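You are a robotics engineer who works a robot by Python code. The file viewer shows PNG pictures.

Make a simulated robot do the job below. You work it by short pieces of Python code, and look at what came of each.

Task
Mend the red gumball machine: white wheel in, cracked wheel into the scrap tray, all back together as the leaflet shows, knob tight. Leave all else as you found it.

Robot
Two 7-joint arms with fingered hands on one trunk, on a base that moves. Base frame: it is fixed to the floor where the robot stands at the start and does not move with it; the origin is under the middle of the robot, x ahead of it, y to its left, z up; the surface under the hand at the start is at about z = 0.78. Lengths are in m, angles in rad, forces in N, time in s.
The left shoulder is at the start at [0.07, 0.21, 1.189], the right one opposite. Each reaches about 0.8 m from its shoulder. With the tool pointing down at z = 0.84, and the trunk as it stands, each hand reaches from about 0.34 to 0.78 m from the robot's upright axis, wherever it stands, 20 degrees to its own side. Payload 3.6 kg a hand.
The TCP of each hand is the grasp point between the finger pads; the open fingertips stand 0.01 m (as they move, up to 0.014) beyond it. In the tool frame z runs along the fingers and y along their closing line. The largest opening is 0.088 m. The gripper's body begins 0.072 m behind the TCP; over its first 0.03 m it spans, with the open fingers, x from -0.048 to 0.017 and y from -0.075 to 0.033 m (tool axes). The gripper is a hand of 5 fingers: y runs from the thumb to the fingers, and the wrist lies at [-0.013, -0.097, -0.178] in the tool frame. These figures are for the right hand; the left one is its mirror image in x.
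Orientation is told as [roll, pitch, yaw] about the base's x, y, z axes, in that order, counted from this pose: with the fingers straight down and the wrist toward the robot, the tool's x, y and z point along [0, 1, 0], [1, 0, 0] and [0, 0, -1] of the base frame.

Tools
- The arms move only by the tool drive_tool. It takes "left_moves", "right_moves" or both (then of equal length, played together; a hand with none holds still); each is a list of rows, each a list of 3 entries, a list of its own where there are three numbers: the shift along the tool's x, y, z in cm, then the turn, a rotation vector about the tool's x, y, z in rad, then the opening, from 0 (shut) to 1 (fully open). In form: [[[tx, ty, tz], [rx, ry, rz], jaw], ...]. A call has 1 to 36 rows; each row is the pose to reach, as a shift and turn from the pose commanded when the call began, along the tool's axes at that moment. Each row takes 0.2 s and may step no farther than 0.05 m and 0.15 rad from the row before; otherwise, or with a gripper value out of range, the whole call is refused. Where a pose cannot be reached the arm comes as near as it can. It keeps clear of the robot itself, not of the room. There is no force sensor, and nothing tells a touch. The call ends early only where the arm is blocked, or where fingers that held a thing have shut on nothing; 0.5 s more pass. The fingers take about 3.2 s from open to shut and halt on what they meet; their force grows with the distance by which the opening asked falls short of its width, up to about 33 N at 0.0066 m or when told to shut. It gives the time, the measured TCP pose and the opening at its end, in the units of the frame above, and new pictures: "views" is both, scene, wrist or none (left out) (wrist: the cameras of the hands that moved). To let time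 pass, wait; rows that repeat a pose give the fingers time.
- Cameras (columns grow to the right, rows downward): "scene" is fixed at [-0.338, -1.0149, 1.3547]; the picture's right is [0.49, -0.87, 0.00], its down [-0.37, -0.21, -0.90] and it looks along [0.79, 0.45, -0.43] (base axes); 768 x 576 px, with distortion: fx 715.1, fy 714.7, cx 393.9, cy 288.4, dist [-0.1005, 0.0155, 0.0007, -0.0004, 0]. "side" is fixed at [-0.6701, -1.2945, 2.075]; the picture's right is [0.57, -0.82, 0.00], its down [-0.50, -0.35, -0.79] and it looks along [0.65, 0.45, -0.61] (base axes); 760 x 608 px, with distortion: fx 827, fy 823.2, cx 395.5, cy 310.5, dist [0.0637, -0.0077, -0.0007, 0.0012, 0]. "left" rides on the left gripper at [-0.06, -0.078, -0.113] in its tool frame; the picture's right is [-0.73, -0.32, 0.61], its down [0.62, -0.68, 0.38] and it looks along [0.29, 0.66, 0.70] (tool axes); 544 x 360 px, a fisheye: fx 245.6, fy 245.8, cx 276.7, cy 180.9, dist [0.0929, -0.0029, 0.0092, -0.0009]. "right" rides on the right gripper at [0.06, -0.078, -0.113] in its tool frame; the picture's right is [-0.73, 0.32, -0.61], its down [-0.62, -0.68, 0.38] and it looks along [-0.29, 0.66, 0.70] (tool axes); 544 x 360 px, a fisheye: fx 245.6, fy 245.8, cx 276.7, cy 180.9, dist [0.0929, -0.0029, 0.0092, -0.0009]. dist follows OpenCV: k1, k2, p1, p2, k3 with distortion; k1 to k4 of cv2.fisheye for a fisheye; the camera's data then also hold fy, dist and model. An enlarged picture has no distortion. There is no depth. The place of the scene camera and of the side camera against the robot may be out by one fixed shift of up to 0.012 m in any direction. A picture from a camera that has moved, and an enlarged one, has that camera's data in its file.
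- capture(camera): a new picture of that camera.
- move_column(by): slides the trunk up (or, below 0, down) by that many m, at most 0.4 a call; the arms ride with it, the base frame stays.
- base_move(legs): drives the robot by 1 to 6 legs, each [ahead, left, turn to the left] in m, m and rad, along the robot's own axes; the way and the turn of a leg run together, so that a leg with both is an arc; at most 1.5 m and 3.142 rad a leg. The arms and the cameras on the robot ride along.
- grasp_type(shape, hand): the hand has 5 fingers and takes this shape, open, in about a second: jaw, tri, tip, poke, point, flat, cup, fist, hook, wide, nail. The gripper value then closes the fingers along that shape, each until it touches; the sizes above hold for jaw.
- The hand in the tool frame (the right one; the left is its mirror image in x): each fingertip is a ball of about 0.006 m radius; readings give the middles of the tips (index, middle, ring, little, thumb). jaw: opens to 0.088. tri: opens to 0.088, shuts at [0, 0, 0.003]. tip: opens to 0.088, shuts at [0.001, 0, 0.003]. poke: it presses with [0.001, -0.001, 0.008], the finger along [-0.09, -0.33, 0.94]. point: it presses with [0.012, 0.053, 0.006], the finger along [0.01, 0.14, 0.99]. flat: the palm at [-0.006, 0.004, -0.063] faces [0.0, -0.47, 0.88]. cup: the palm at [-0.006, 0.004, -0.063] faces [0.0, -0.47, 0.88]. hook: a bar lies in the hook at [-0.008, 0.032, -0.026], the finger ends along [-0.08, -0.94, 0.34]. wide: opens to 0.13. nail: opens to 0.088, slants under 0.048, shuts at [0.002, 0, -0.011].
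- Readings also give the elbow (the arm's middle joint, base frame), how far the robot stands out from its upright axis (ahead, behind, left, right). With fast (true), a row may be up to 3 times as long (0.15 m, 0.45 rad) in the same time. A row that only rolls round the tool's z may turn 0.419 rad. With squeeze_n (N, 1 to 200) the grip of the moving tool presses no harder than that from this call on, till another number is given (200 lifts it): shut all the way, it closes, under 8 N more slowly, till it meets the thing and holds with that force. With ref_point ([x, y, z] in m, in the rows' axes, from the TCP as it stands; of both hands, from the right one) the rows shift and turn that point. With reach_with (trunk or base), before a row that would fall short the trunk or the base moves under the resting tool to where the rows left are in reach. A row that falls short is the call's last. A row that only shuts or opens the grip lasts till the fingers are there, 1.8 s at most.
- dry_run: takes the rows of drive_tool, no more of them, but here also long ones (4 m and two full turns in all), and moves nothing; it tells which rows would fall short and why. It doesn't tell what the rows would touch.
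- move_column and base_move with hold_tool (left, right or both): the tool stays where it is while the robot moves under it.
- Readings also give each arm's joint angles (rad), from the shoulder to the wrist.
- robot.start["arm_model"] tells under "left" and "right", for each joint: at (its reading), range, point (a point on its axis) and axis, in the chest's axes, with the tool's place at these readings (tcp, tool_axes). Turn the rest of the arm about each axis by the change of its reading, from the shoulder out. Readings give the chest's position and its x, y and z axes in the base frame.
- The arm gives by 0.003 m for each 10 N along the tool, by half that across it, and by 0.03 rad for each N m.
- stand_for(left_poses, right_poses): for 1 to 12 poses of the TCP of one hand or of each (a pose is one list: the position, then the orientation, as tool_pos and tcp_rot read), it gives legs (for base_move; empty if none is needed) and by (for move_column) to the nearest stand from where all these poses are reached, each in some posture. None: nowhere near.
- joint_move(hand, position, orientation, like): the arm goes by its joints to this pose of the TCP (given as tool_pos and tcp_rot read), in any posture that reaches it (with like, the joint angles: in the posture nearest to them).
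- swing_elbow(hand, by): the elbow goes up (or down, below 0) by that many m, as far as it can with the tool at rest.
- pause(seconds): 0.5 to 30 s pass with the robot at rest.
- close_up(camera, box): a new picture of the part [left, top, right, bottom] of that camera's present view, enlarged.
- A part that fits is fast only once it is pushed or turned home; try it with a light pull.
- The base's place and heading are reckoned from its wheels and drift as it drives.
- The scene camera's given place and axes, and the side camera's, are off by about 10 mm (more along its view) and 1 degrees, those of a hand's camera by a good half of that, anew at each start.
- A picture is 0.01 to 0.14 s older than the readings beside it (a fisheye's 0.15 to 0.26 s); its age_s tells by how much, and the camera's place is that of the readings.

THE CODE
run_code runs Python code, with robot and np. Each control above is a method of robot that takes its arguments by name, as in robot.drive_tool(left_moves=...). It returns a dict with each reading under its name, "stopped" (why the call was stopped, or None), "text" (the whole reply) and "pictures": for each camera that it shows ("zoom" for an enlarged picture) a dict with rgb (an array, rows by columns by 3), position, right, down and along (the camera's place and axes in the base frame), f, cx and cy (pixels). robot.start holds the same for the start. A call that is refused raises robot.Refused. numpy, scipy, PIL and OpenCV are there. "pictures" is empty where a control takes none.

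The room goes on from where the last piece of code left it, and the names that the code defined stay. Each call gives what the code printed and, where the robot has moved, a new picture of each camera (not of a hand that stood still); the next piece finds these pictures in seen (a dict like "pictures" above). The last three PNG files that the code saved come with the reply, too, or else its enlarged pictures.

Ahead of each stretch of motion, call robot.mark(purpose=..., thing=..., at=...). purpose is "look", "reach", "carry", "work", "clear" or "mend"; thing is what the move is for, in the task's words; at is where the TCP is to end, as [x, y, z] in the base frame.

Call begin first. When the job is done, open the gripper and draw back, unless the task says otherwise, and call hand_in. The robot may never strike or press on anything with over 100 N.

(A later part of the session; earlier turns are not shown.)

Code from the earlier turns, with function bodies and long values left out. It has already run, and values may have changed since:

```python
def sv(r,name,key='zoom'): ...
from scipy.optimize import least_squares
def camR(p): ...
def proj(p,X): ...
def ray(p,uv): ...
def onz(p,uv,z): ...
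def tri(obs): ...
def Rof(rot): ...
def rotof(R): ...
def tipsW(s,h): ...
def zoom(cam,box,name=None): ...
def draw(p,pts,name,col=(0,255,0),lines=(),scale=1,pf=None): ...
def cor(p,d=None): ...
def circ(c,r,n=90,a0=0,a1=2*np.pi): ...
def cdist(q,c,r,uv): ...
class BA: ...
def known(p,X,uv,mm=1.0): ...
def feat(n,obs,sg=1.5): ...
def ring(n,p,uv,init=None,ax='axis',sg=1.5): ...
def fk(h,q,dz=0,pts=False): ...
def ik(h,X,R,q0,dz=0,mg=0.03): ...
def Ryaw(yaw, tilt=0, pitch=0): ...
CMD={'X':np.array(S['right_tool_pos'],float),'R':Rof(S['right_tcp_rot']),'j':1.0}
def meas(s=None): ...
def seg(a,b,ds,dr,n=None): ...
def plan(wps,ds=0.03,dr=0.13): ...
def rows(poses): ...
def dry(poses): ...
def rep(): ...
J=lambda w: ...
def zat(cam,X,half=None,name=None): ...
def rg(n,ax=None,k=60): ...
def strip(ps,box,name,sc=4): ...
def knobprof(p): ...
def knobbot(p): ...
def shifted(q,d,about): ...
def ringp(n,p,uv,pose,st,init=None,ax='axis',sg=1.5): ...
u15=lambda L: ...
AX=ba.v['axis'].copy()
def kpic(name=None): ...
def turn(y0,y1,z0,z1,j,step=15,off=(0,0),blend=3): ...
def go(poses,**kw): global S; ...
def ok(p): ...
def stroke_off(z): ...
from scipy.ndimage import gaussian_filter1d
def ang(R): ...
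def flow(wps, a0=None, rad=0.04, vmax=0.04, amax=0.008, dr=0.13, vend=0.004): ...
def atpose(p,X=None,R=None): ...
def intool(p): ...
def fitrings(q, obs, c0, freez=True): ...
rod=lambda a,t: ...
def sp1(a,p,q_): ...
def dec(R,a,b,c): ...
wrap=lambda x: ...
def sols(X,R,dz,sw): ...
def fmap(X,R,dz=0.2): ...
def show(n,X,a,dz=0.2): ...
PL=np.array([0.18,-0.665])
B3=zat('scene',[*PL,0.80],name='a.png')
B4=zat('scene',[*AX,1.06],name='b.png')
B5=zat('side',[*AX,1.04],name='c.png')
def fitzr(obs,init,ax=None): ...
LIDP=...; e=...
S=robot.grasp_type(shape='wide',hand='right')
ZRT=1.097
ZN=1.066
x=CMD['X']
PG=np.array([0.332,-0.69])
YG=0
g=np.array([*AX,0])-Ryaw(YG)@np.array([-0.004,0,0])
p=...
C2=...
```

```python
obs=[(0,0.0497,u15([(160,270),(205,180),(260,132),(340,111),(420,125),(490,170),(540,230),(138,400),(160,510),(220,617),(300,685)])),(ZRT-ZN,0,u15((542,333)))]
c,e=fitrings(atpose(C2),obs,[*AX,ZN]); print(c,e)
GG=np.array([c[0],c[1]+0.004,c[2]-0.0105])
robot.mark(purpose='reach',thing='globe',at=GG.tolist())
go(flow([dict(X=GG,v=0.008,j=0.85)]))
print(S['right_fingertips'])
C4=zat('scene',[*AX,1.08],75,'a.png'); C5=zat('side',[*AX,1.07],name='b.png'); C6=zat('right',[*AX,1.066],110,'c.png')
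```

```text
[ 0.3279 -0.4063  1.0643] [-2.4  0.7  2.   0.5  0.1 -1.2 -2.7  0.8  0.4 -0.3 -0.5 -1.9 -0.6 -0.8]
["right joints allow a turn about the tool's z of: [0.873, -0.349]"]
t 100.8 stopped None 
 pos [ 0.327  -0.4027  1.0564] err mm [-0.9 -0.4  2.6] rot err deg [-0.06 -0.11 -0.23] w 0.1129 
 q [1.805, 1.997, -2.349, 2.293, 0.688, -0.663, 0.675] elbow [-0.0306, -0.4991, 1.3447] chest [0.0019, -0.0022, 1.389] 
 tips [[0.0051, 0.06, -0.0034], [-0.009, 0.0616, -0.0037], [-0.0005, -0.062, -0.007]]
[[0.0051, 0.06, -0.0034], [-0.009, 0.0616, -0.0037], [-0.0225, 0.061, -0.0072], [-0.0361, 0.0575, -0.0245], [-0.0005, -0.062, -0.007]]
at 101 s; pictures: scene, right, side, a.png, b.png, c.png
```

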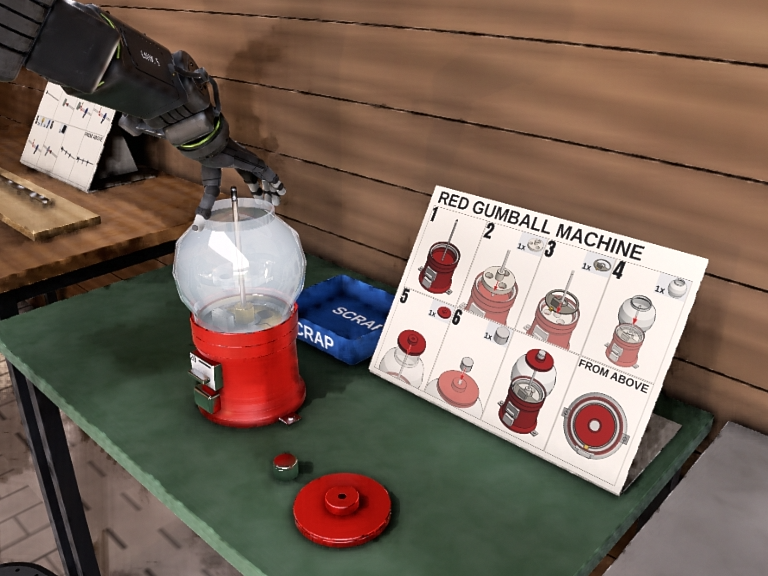

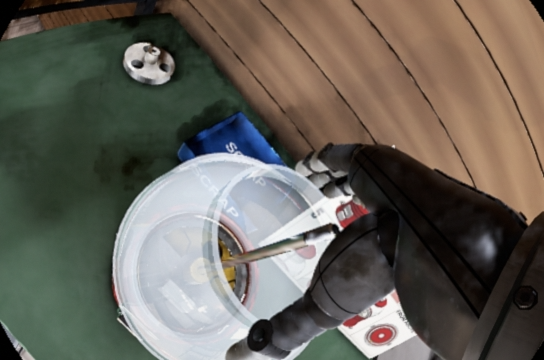

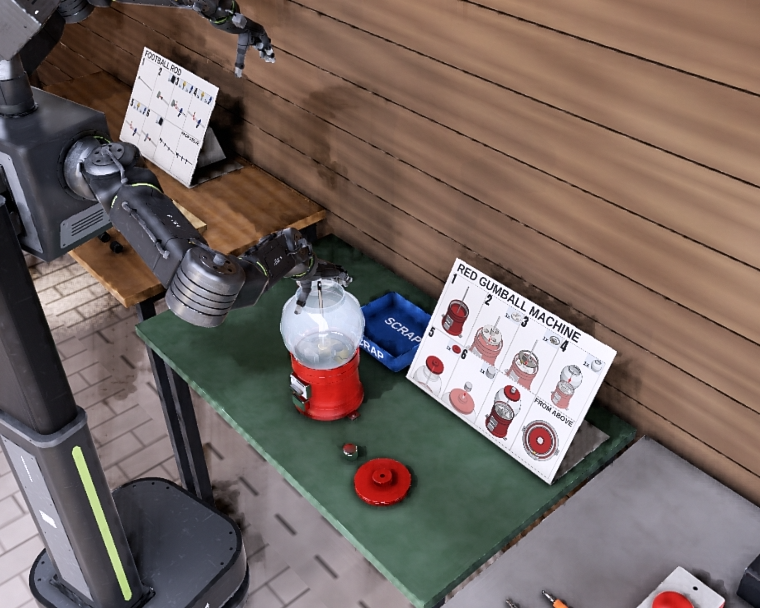

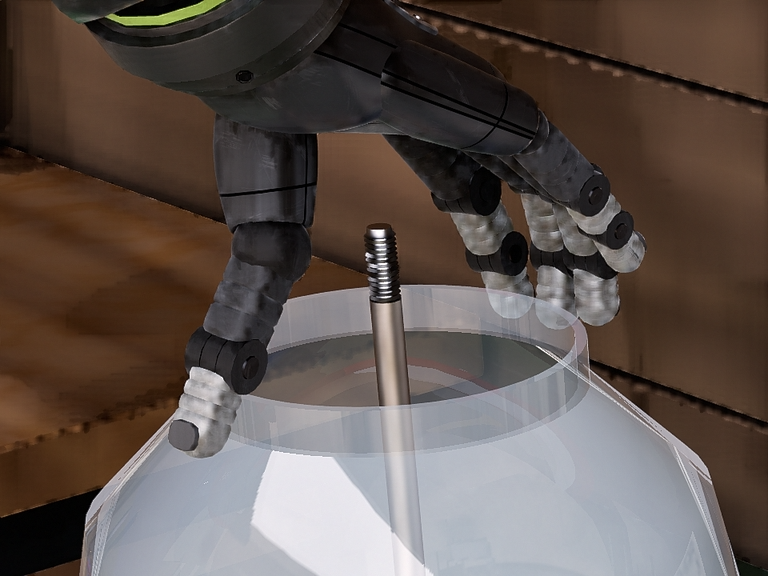

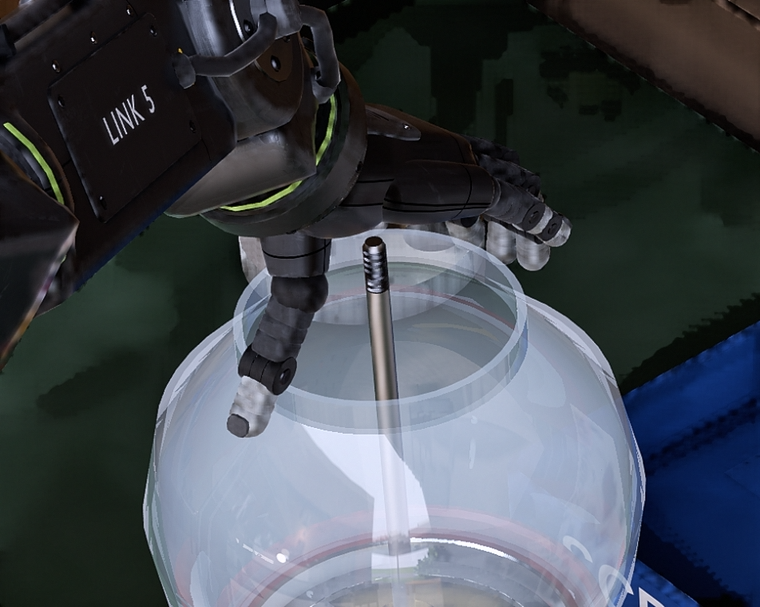

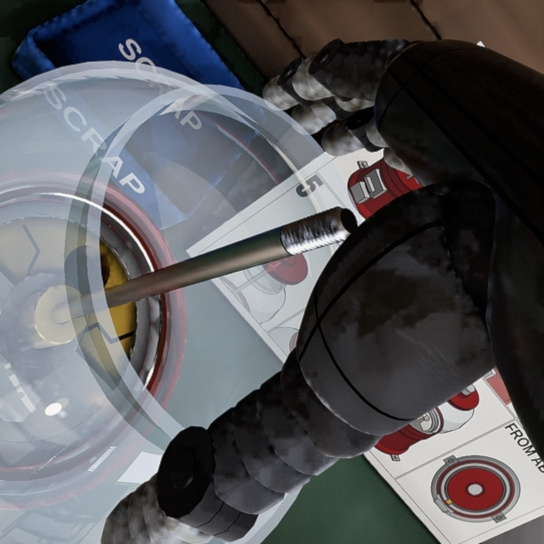

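```python
robot.mark(purpose='reach',thing='globe',at=GG.tolist())
go(plan([dict(j=0,n=1)]),squeeze_n=24); print(S['right_fingertips'])
C7=zat('scene',[*AX,1.08],75,'a.png')
GB=[190,130,390,330]
C8=zoom('right',GB); SC8=S; GLOBE_CMD=(CMD['X'].copy(),CMD['R'].copy())
```

```text
["right joints allow a turn about the tool's z of: [0.873, -0.349]"]
t 102.5 stopped None 
 pos [ 0.327  -0.4036  1.0566] err mm [-0.9 -1.3  2.8] rot err deg [ 0.06 -0.46  0.  ] w 0.0942 
 q [1.805, 2.0, -2.347, 2.295, 0.688, -0.661, 0.672] elbow [-0.0293, -0.4985, 1.3432] chest [0.002, -0.0025, 1.3894] 
 tips [[0.0052, 0.0548, 0.0001], [-0.0099, 0.0539, 0.0016], [0.0011, -0.053, 0.0]]
[[0.0052, 0.0548, 0.0001], [-0.0099, 0.0539, 0.0016], [-0.0241, 0.0507, 0.0005], [-0.0354, 0.0462, -0.0153], [0.0011, -0.053, 0.0]]
at 102 s; pictures: scene, right, side, a.png
```

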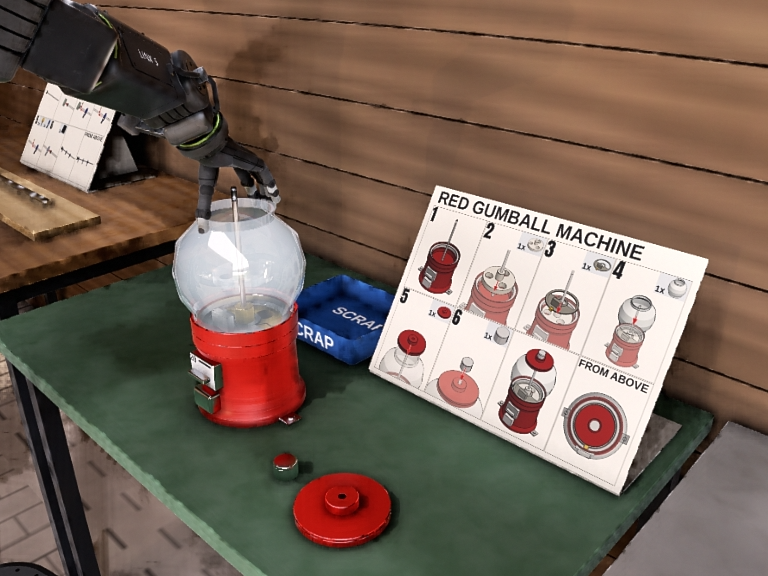

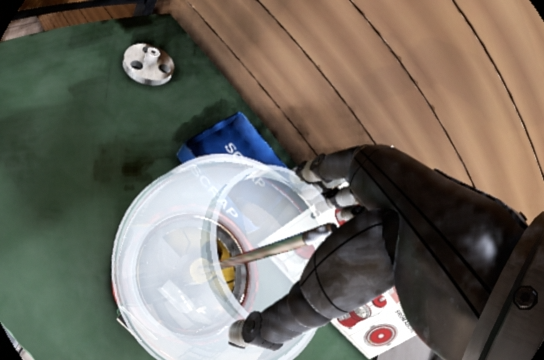

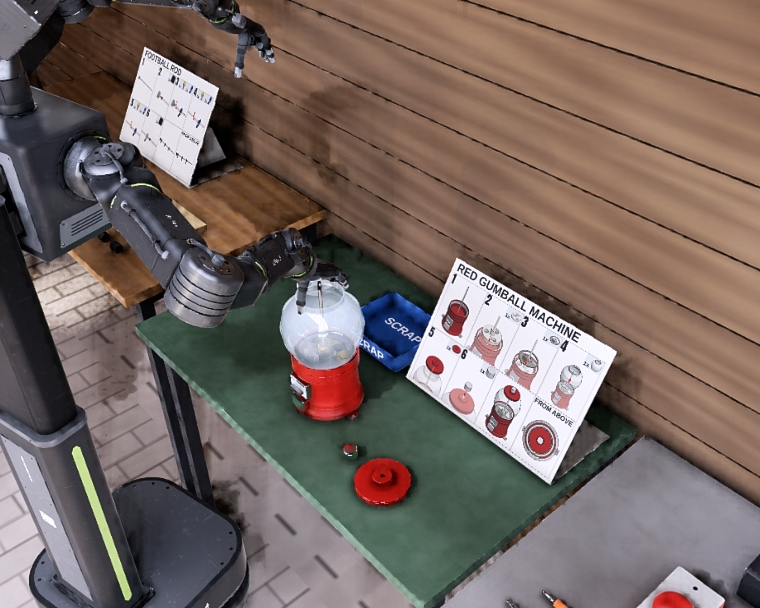

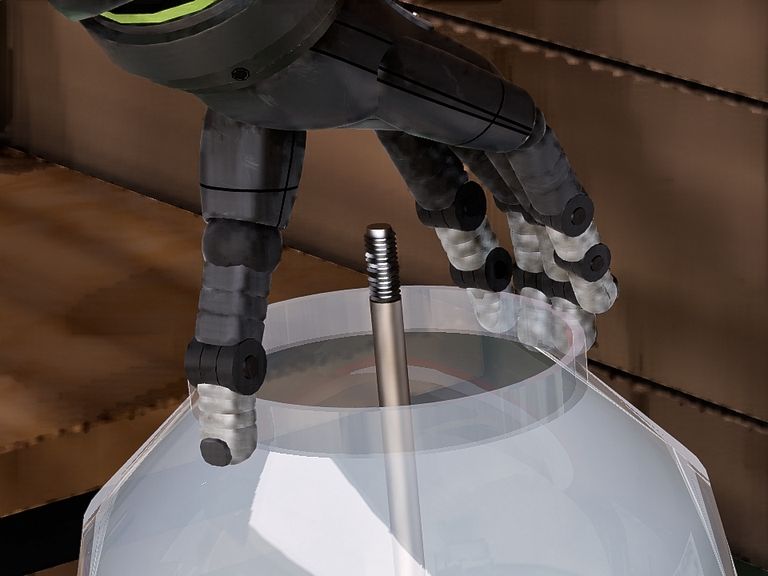

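```python
robot.mark(purpose='carry',thing='globe',at=[*PG,0.925])
go(flow([dict(X=GG+[0,0,0.012],v=0.003)]))
C9=zoom('right',GB); C10=zat('scene',[*AX,1.08],75,'a.png'); C11=zat('scene',[*AX,0.93],name='c.png')
strip([C8,C9],[0,0,544,544],'b.png',1.4)
x=CMD['X']
for y1,y2,zz in ((0,0,1.1),(0,-20,0.95),(-10,-40,0.95),(-30,-55,0.95),(0,-10,0.95),(10,-15,0.95)):
    p=flow([dict(X=[x[0],x[1],1.29],r=0.025),dict(X=[*PG,1.28],a=(y1,0,0),r=0.08),dict(X=[*PG,zz],a=(y2,0,0))])
    print(y1,y2,zz,len(p),ok(p))
```

```text
["right joints allow a turn about the tool's z of: [0.873, -0.349]"]
t 104.1 stopped None 
 pos [ 0.3262 -0.4033  1.0683] err mm [-1.7 -1.   2.5] rot err deg [-0.   -0.17 -0.17] w 0.0845 
 q [1.653, 1.969, -2.206, 2.318, 0.695, -0.642, 0.731] elbow [-0.023, -0.5046, 1.3614] chest [0.003, -0.0027, 1.389] 
 tips [[0.0052, 0.0548, 0.0001], [-0.0099, 0.055, 0.0021], [0.0009, -0.0523, 0.0013]]
0 0 1.1 23 True
right hand would fall short: row 25, 26, 27 (row 25: joint 3, 5 at its end (1 is at the shoulder); short by 0.017 m and 0.017 rad; another posture of the arm reaches the last pose; with reach_with the robot looks for a place from which the rows are in reach)
right fingertips at the last pose, as now bent (base frame): [[0.384, -0.704, 0.951], [0.379, -0.719, 0.949], [0.371, -0.729, 0.951], [0.362, -0.74, 0.966], [0.282, -0.672, 0.95]]
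0 -20 0.95 27 False
-10 -40 0.95 27 True
-30 -55 0.95 27 True
right hand would fall short: row 24, 25, 26, 27 (row 24: joint 3, 5 at its end (1 is at the shoulder); short by 0.01 m and 0.0 rad; another posture of the arm reaches the last pose; with reach_with the robot looks for a place from which the rows are in reach)
right fingertips at the last pose, as now bent (base frame): [[0.386, -0.695, 0.951], [0.383, -0.71, 0.949], [0.377, -0.722, 0.951], [0.37, -0.734, 0.966], [0.28, -0.68, 0.95]]
0 -10 0.95 27 False
right hand would fall short: row 24, 25, 26, 27 (row 24: joint 3, 5 at its end (1 is at the shoulder); short by 0.006 m and 0.0 rad; another posture of the arm reaches the last pose; with reach_with the robot looks for a place from which the rows are in reach)
right fingertips at the last pose, as now bent (base frame): [[0.385, -0.7, 0.951], [0.381, -0.714, 0.949], [0.374, -0.726, 0.951], [0.366, -0.737, 0.966], [0.281, -0.676, 0.95]]
10 -15 0.95 27 False
at 104 s; pictures: scene, right, side, a.png, c.png, b.png
```

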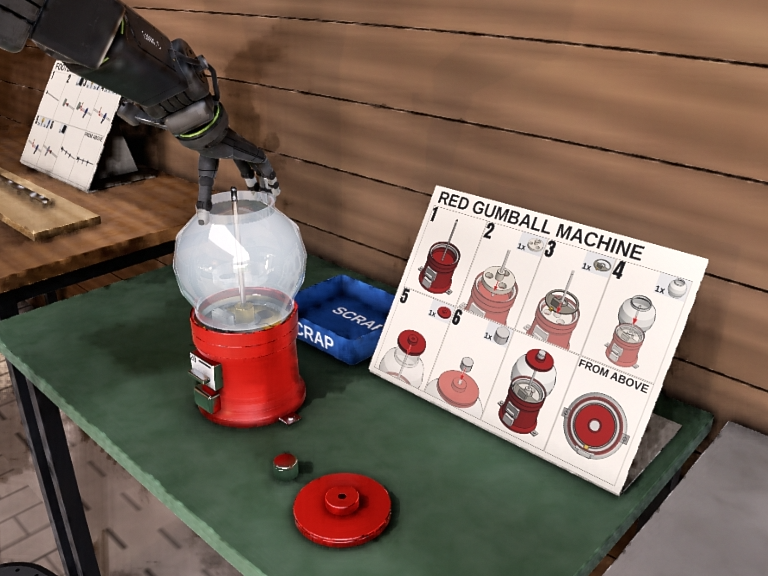

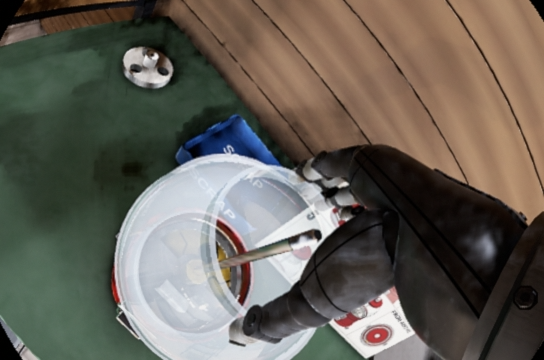

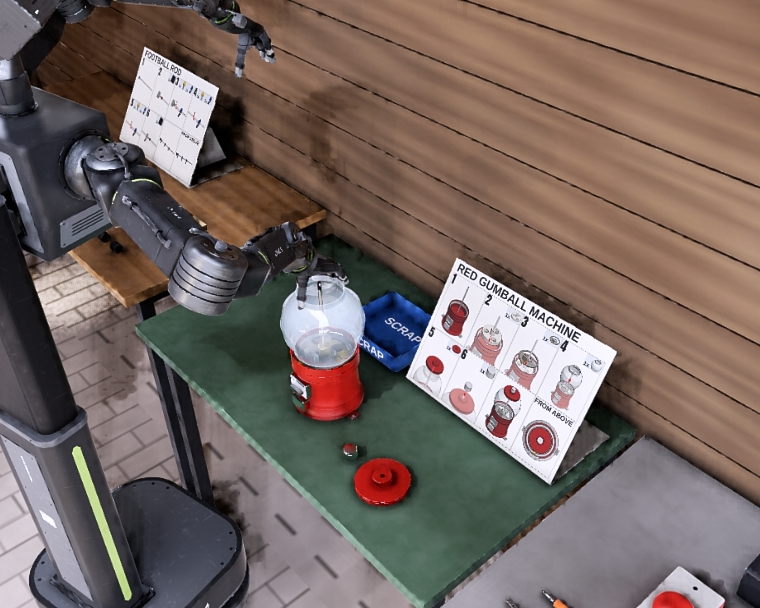

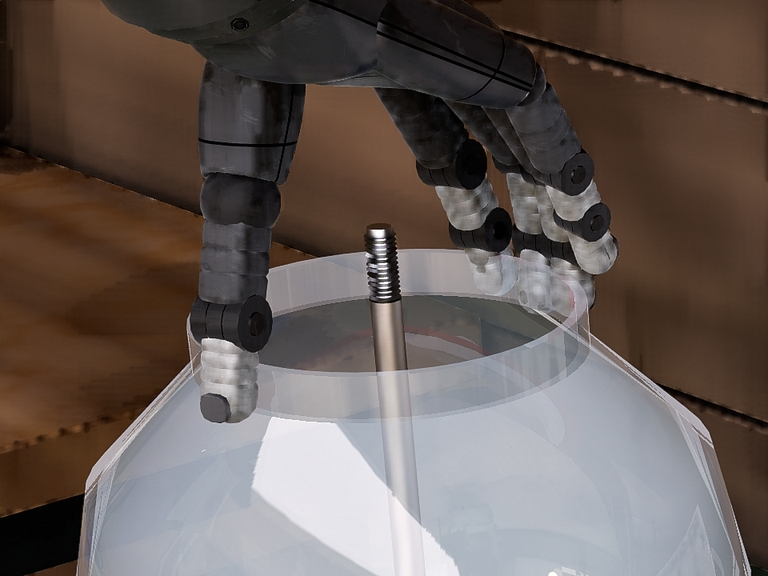

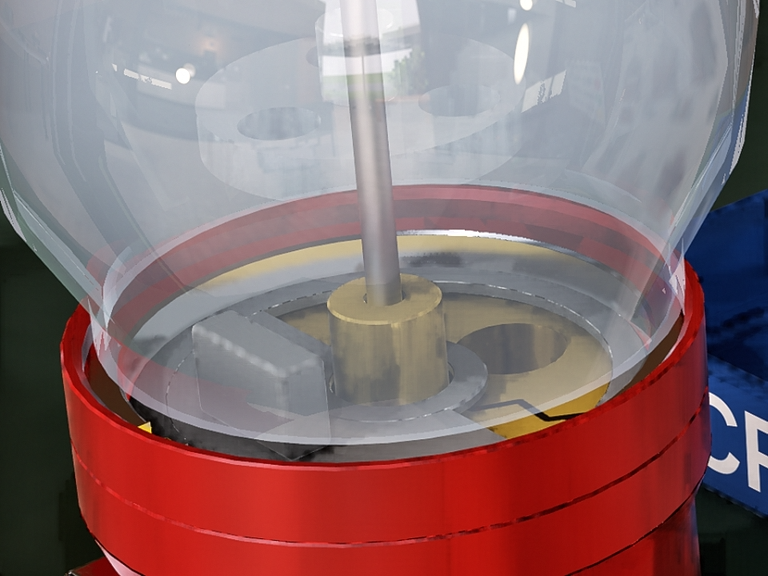

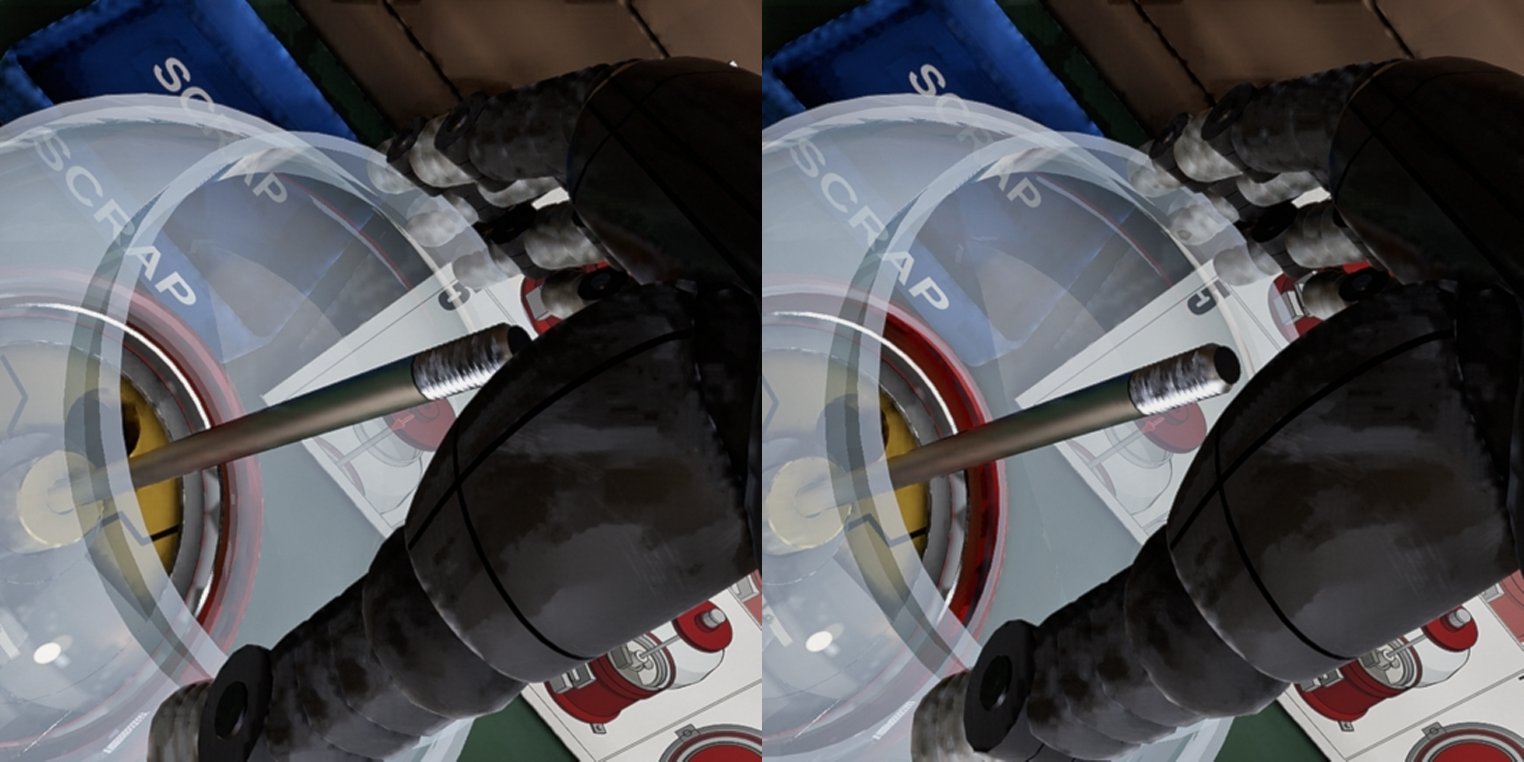

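```python
go(flow([dict(X=GG+[0,0,0.026],v=0.002)]))
print(S['right_fingertips'])
C12=zoom('right',GB); C13=zat('scene',[*AX,1.08],75,'a.png')
strip([C9,C12],[0,0,544,544],'b.png',1.4)
def edges(p):
    g=np.asarray(p['rgb']).astype(float).mean(2); out=[]
    for prof,o in ((g[85:104,205:220].mean(1),85),(g[58:76,85:100].mean(1),58),(g[300:310,40:55].mean(0),40),(g[400:406,60:85].mean(0),60)):
        d=np.abs(np.gradient(gaussian_filter1d(prof,0.8))); i=np.clip(np.argmax(d),1,len(d)-2); out.append(o+(d[i-1:i+2]*np.arange(i-1,i+2)).sum()/d[i-1:i+2].sum())
    return np.round(out,1)
print([edges(p) for p in (C8,C9,C12)],C12['f'])
```

```text
["right joints allow a turn about the tool's z of: [0.873, -0.349]"]
t 106.4 stopped None 
 pos [ 0.3258 -0.4032  1.0816] err mm [-2.1 -0.9  1.8] rot err deg [-0.   -0.17 -0.17] w 0.0852 
 q [1.632, 1.988, -2.143, 2.342, 0.749, -0.668, 0.696] elbow [-0.0305, -0.502, 1.3691] chest [0.0029, -0.0026, 1.389] 
 tips [[0.0063, 0.054, 0.0005], [-0.0095, 0.0536, 0.002], [-0.0003, -0.0514, -0.0001]]
[[0.0063, 0.054, 0.0005], [-0.0095, 0.0536, 0.002], [-0.0233, 0.0509, 0.0], [-0.0354, 0.0462, -0.0153], [-0.0003, -0.0514, -0.0001]]
[array([93.2, 66.9, 45.8, 66.9]), array([93.1, 67. , 44.9, 67.8]), array([93.1, 65.2, 45.2, 67.8])] 579.3
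at 106 s; pictures: scene, right, side, a.png, b.png
```

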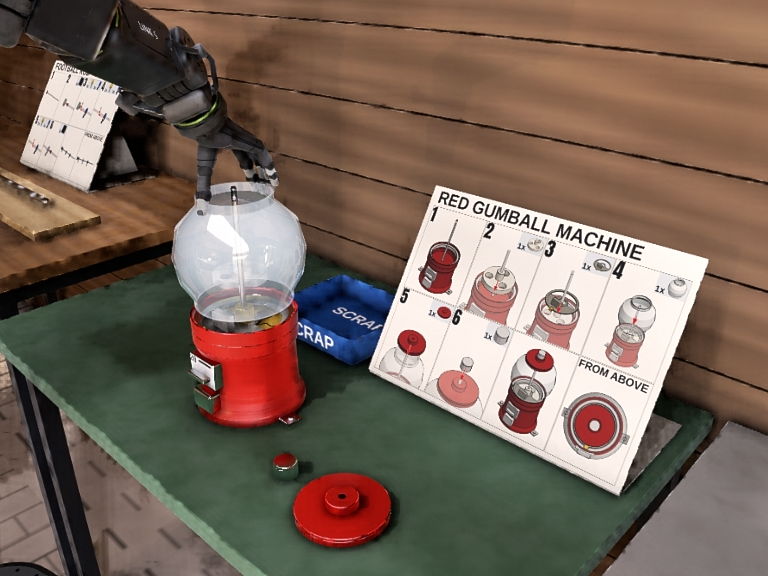

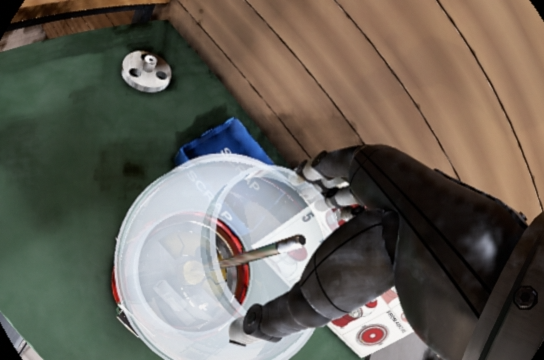

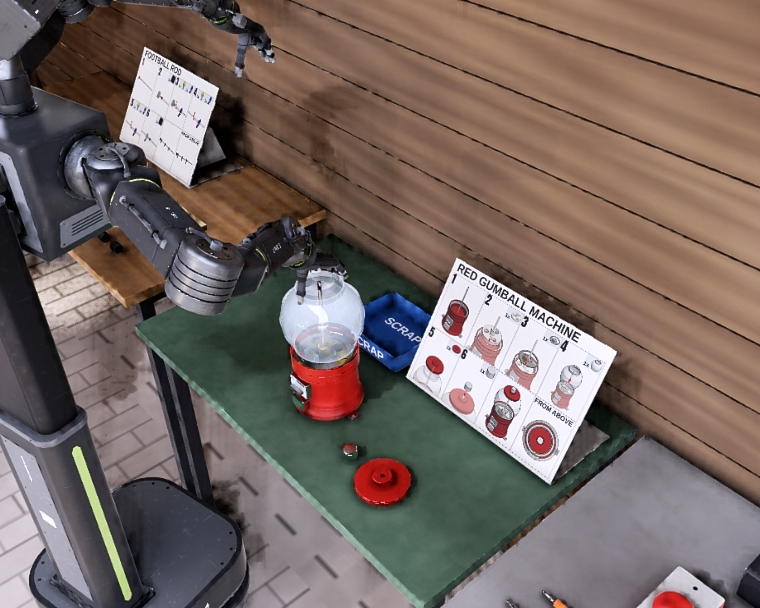

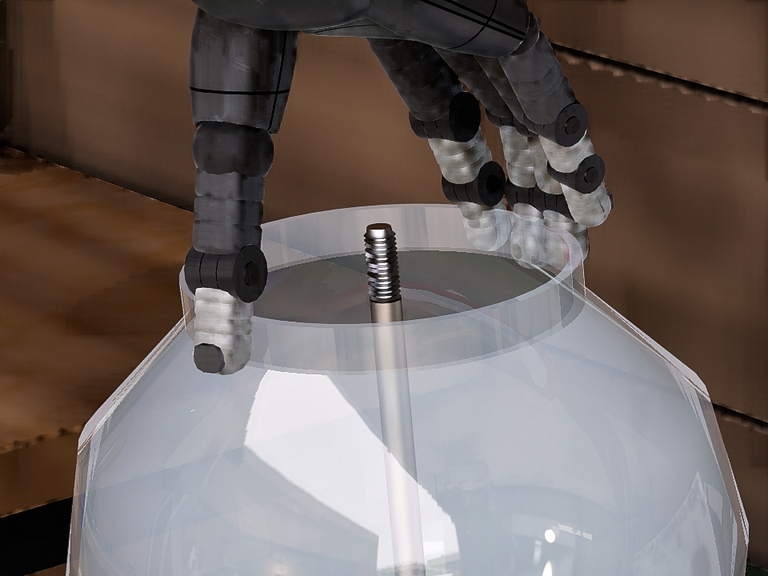

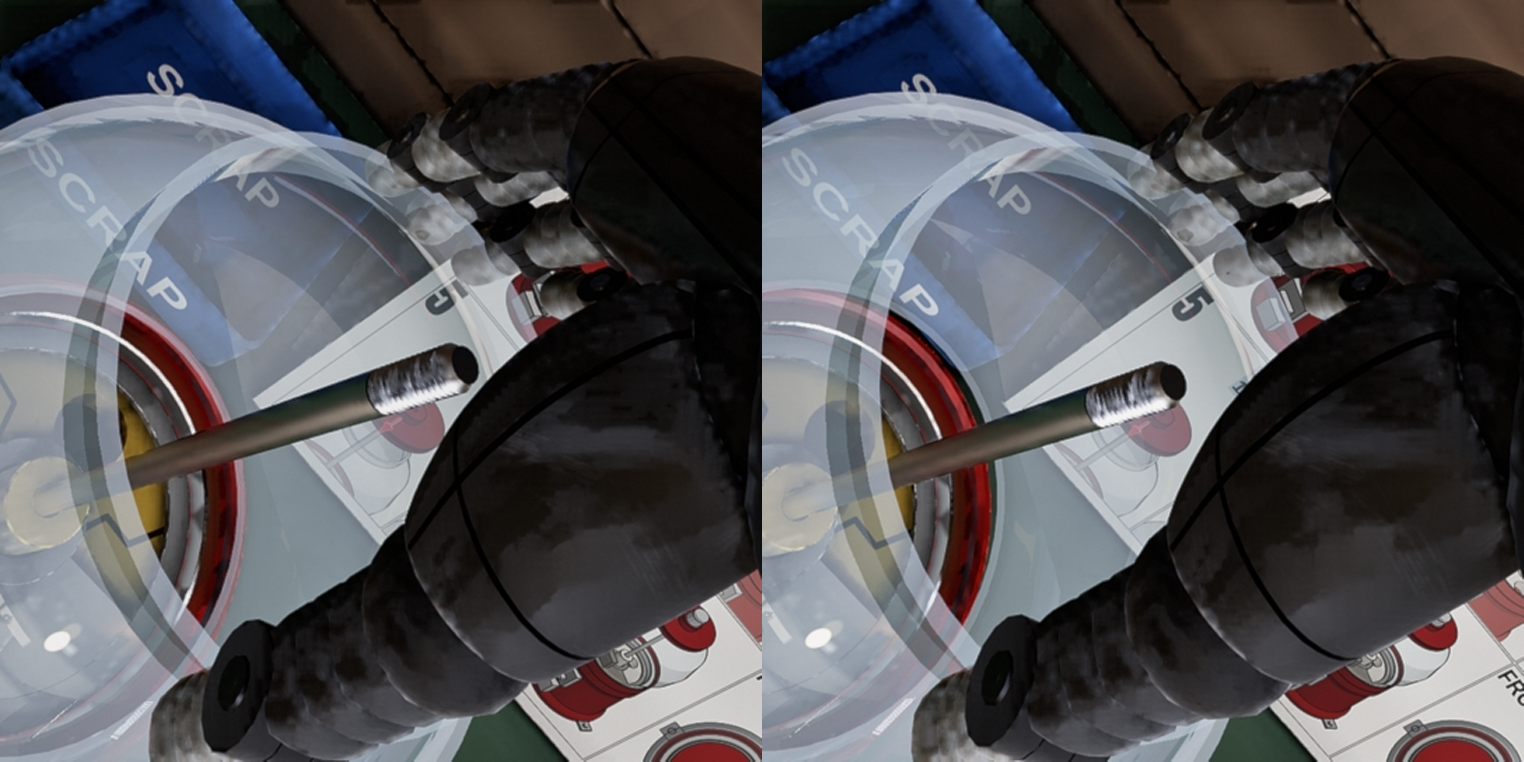

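```python
print('globe bottom',fitzr([(C11,[(92,335),(130,395),(220,432),(330,445),(450,437),(570,405),(650,362),(686,300)])],[0.927,0.067]))
x=CMD['X']
p=flow([dict(X=[x[0],x[1],1.28],r=0.025),dict(X=[*PG,1.275],a=(-10,0,0),r=0.08),dict(X=[*PG,1.10],a=(-15,0,0))],vmax=0.022,amax=0.005)
print(len(p))
if len(p)<=36 and ok(p):
    go(p)
    C14=zoom('right',GB); print(edges(C14)); strip([C12,C14],[0,0,544,544],'b.png',1.4)
    for y in (-15,-30,-45):
        for z in (1.1,1.04,0.98,0.92): show('globeR',[*PG,z],(y,0,0))
```

```text
globe bottom (array([ 0.9246,  0.0674,  0.0012, -0.0013]), np.float64(2.7937928488157984))
32
["right joints allow a turn about the tool's z of: [0.175, -0.873]"]
t 113.4 stopped None 
 pos [ 0.3303 -0.6893  1.1009] err mm [-1.7  0.7  0.9] rot err deg [ 0.24 -0.    0.27] w 0.0852 
 q [1.621, 1.869, -1.953, 1.354, 1.906, -0.628, -0.438] elbow [0.0073, -0.5096, 1.3723] chest [0.004, -0.0033, 1.3888] 
 tips [[0.0052, 0.0542, -0.0002], [-0.0095, 0.0536, 0.002], [-0.0003, -0.0514, -0.0001]]
[94.1 64.1 44.9 66. ]
globeR   1.10 (-15, 0, 0)   ..........######################+++######
globeR   1.04 (-15, 0, 0)   .......#########################++#######
globeR   0.98 (-15, 0, 0)   -##############################+++.......
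globeR   0.92 (-15, 0, 0)   ##############################+++######..
globeR   1.10 (-30, 0, 0)   .........#####----------#####---##+######
globeR   1.04 (-30, 0, 0)   ....############-----------#----#########
globeR   0.98 (-30, 0, 0)   --#################------------#.+####...
globeR   0.92 (-30, 0, 0)   -###############################+#####...
globeR   1.10 (-45, 0, 0)   .........----############################
globeR   1.04 (-45, 0, 0)   ------##-----#######################-+###
globeR   0.98 (-45, 0, 0)   -----####-----#################.###-#+#..
globeR   0.92 (-45, 0, 0)   -----######-----##################-#+....
at 113 s; pictures: scene, right, side, b.png
```

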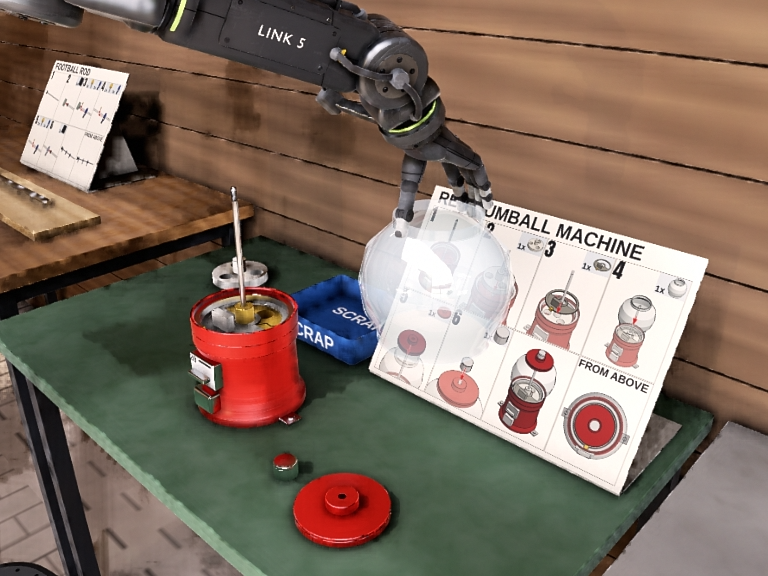

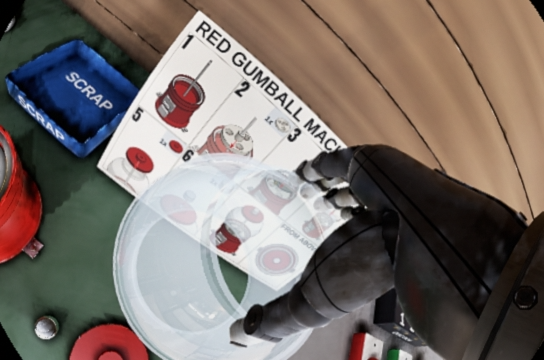

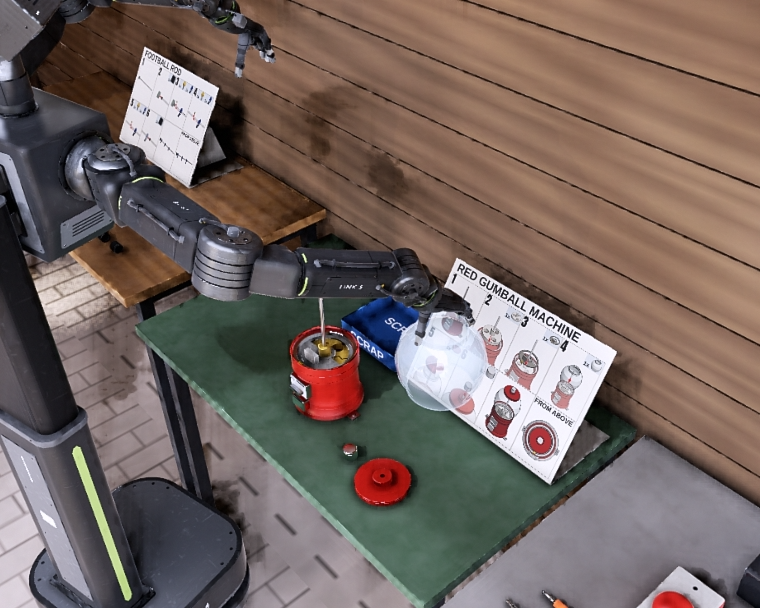

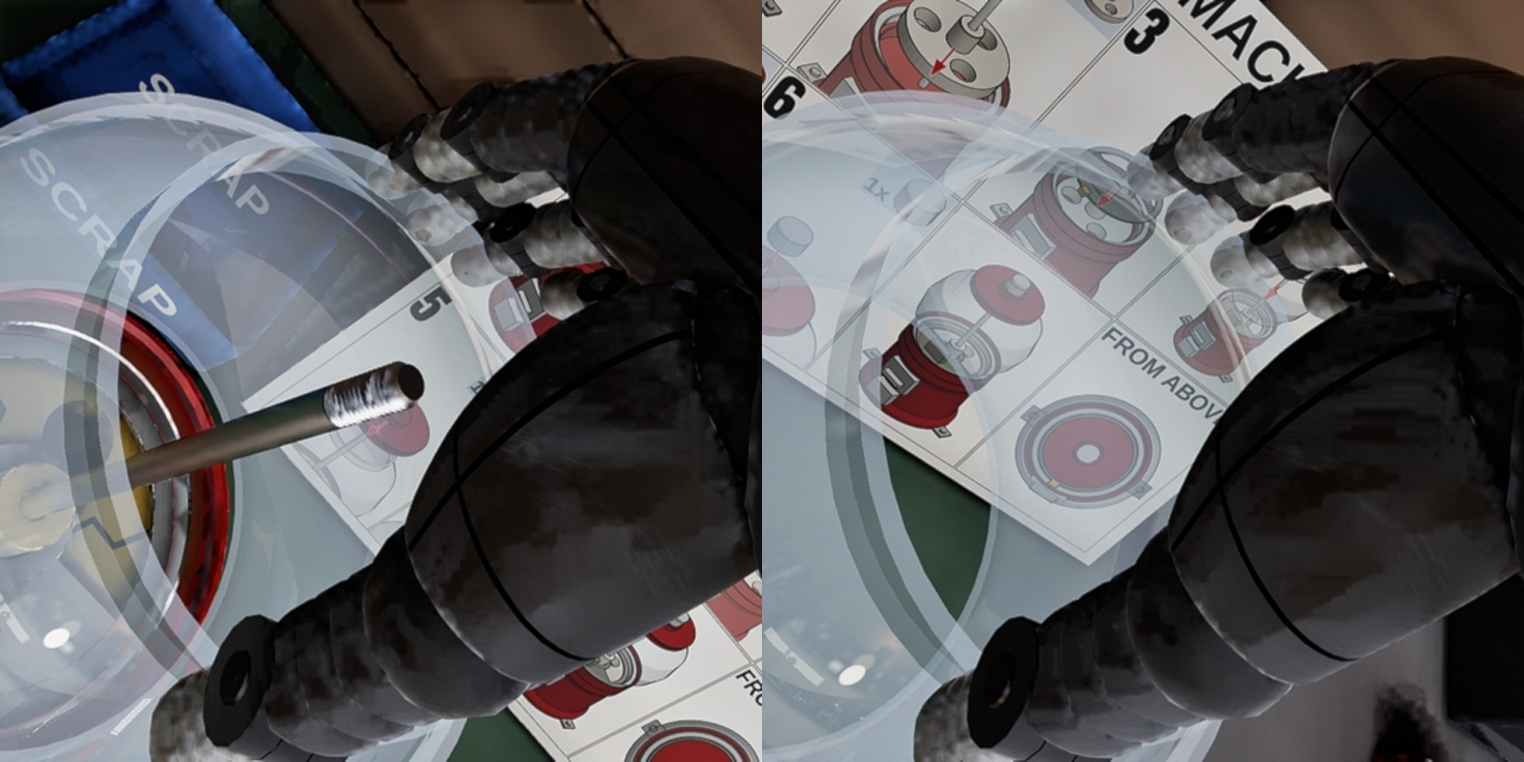

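```python
E1=zat('scene',[*AX,0.92],name='a.png'); E2=zat('side',[*AX,0.92],name='b.png')
for y in (-45,-55,-35):
    p=flow([dict(X=[*PG,1.03],a=(y+8,0,0)),dict(X=[*PG,0.937],a=(y,0,0))],vmax=0.015,amax=0.005,dr=0.08)
    if ok(p): break
else: raise SystemExit
YGP=y
go(p)
C15=zat('scene',[*PG,0.82],80); 
cg=CMD['X']+CMD['R']@np.array([-0.004,0,0])
draw(cor(C15),[],'c.png',lines=[circ([cg[0],cg[1],CMD['X'][2]-0.1426],0.0674,60)])
```

```text
["right joints allow a turn about the tool's z of: [1.745, -0.873]"]
t 117.4 stopped None 
 pos [ 0.3288 -0.6909  0.9377] err mm [-3.2 -0.9  0.7] rot err deg [ 0.04 -0.04 -0.03] w 0.0862 
 q [1.028, 1.477, -2.073, 1.185, 0.347, -0.145, 1.925] elbow [0.1082, -0.5134, 1.3458] chest [0.0044, -0.0033, 1.3888] 
 tips [[0.0055, 0.0532, 0.0], [-0.0095, 0.0536, 0.002], [0.001, -0.0521, 0.0]]
at 117 s; pictures: scene, right, side, a.png, b.png, c.png
```

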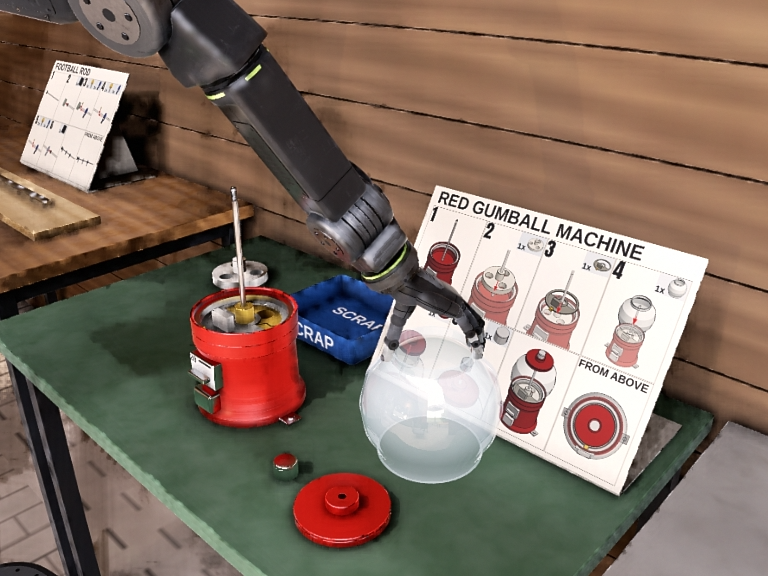

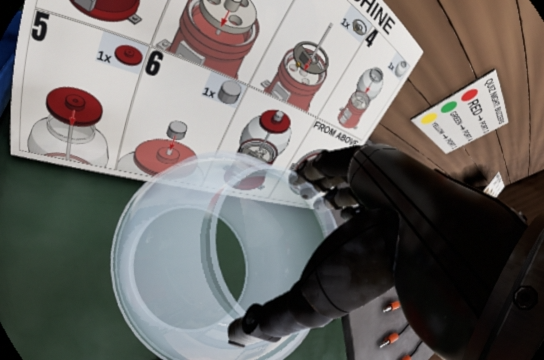

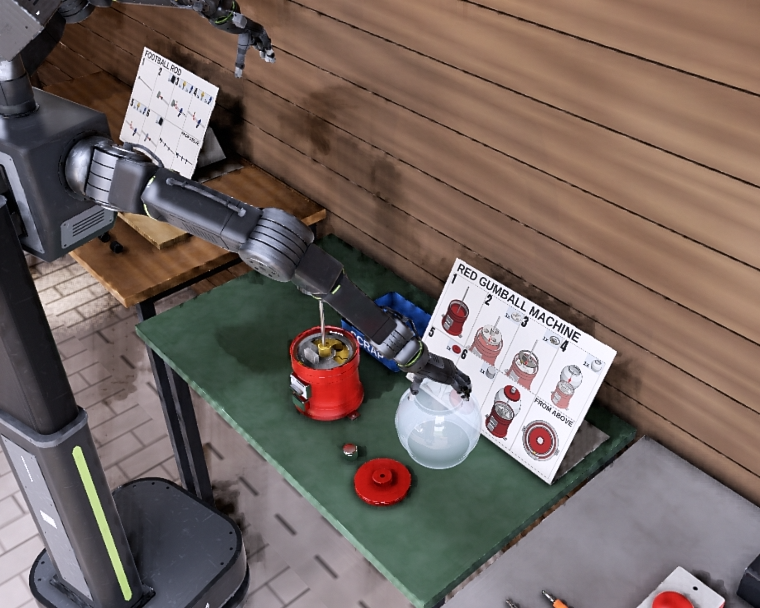

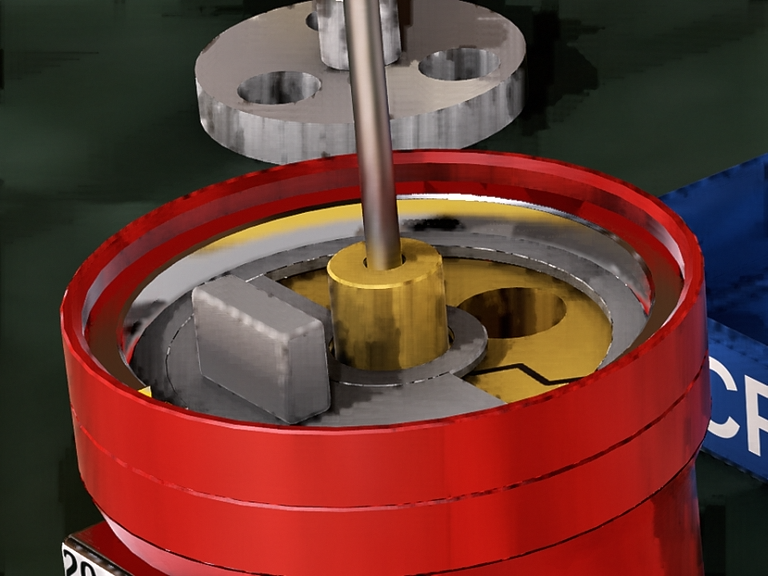

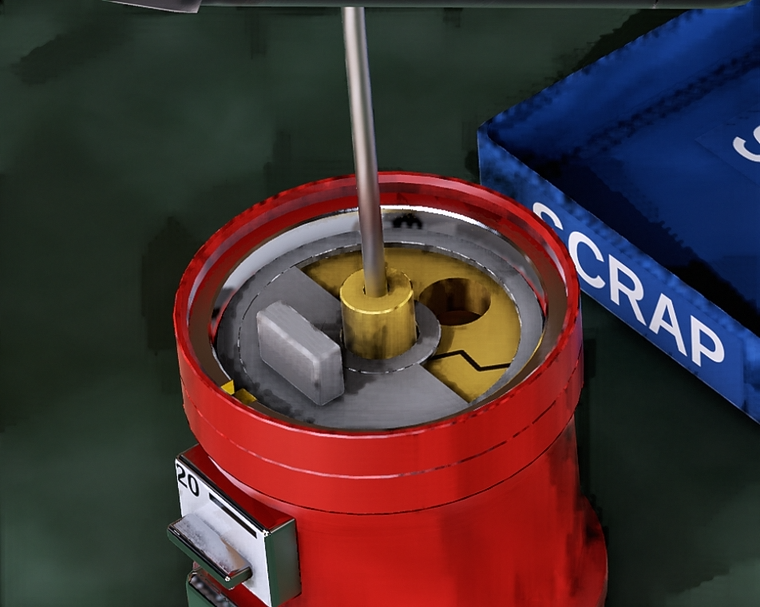

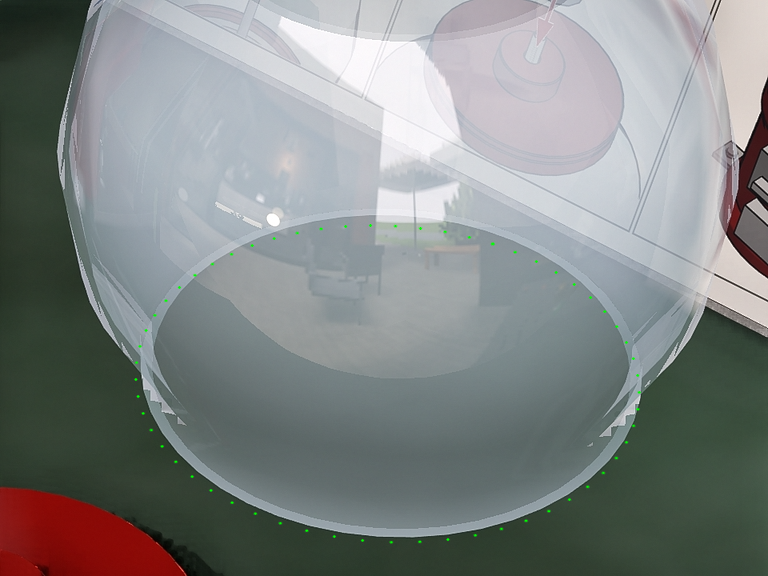

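```python
robot.mark(purpose='carry',thing='globe',at=[*PG,0.9195])
go(flow([dict(X=[*PG,0.9195],v=0.004)],vend=0.002))
C16=zat('scene',[*PG,0.82],80); draw(cor(C16),[],'a.png',lines=[circ([cg[0],cg[1],CMD['X'][2]-0.1426],0.0674,60)])
C17=zoom('right',GB); print(edges(C17)); strip([C14,C17],[0,0,544,544],'b.png',1.4)
```

```text
["right joints allow a turn about the tool's z of: [1.571, 0.0]"]
t 118.8 stopped None 
 pos [ 0.3297 -0.6885  0.9246] err mm [-2.3  1.5  5.1] rot err deg [-0.08 -0.08 -0.03] w 0.0863 
 q [0.878, 1.429, -1.953, 1.126, 0.213, -0.129, 2.077] elbow [0.113, -0.5112, 1.3382] chest [0.003, -0.0018, 1.3878] 
 tips [[0.0045, 0.0535, -0.0001], [-0.0095, 0.0536, 0.002], [0.0008, -0.0533, 0.0002]]
[93.  63.9 43.8 65.1]
at 119 s; pictures: scene, right, side, a.png, b.png
```

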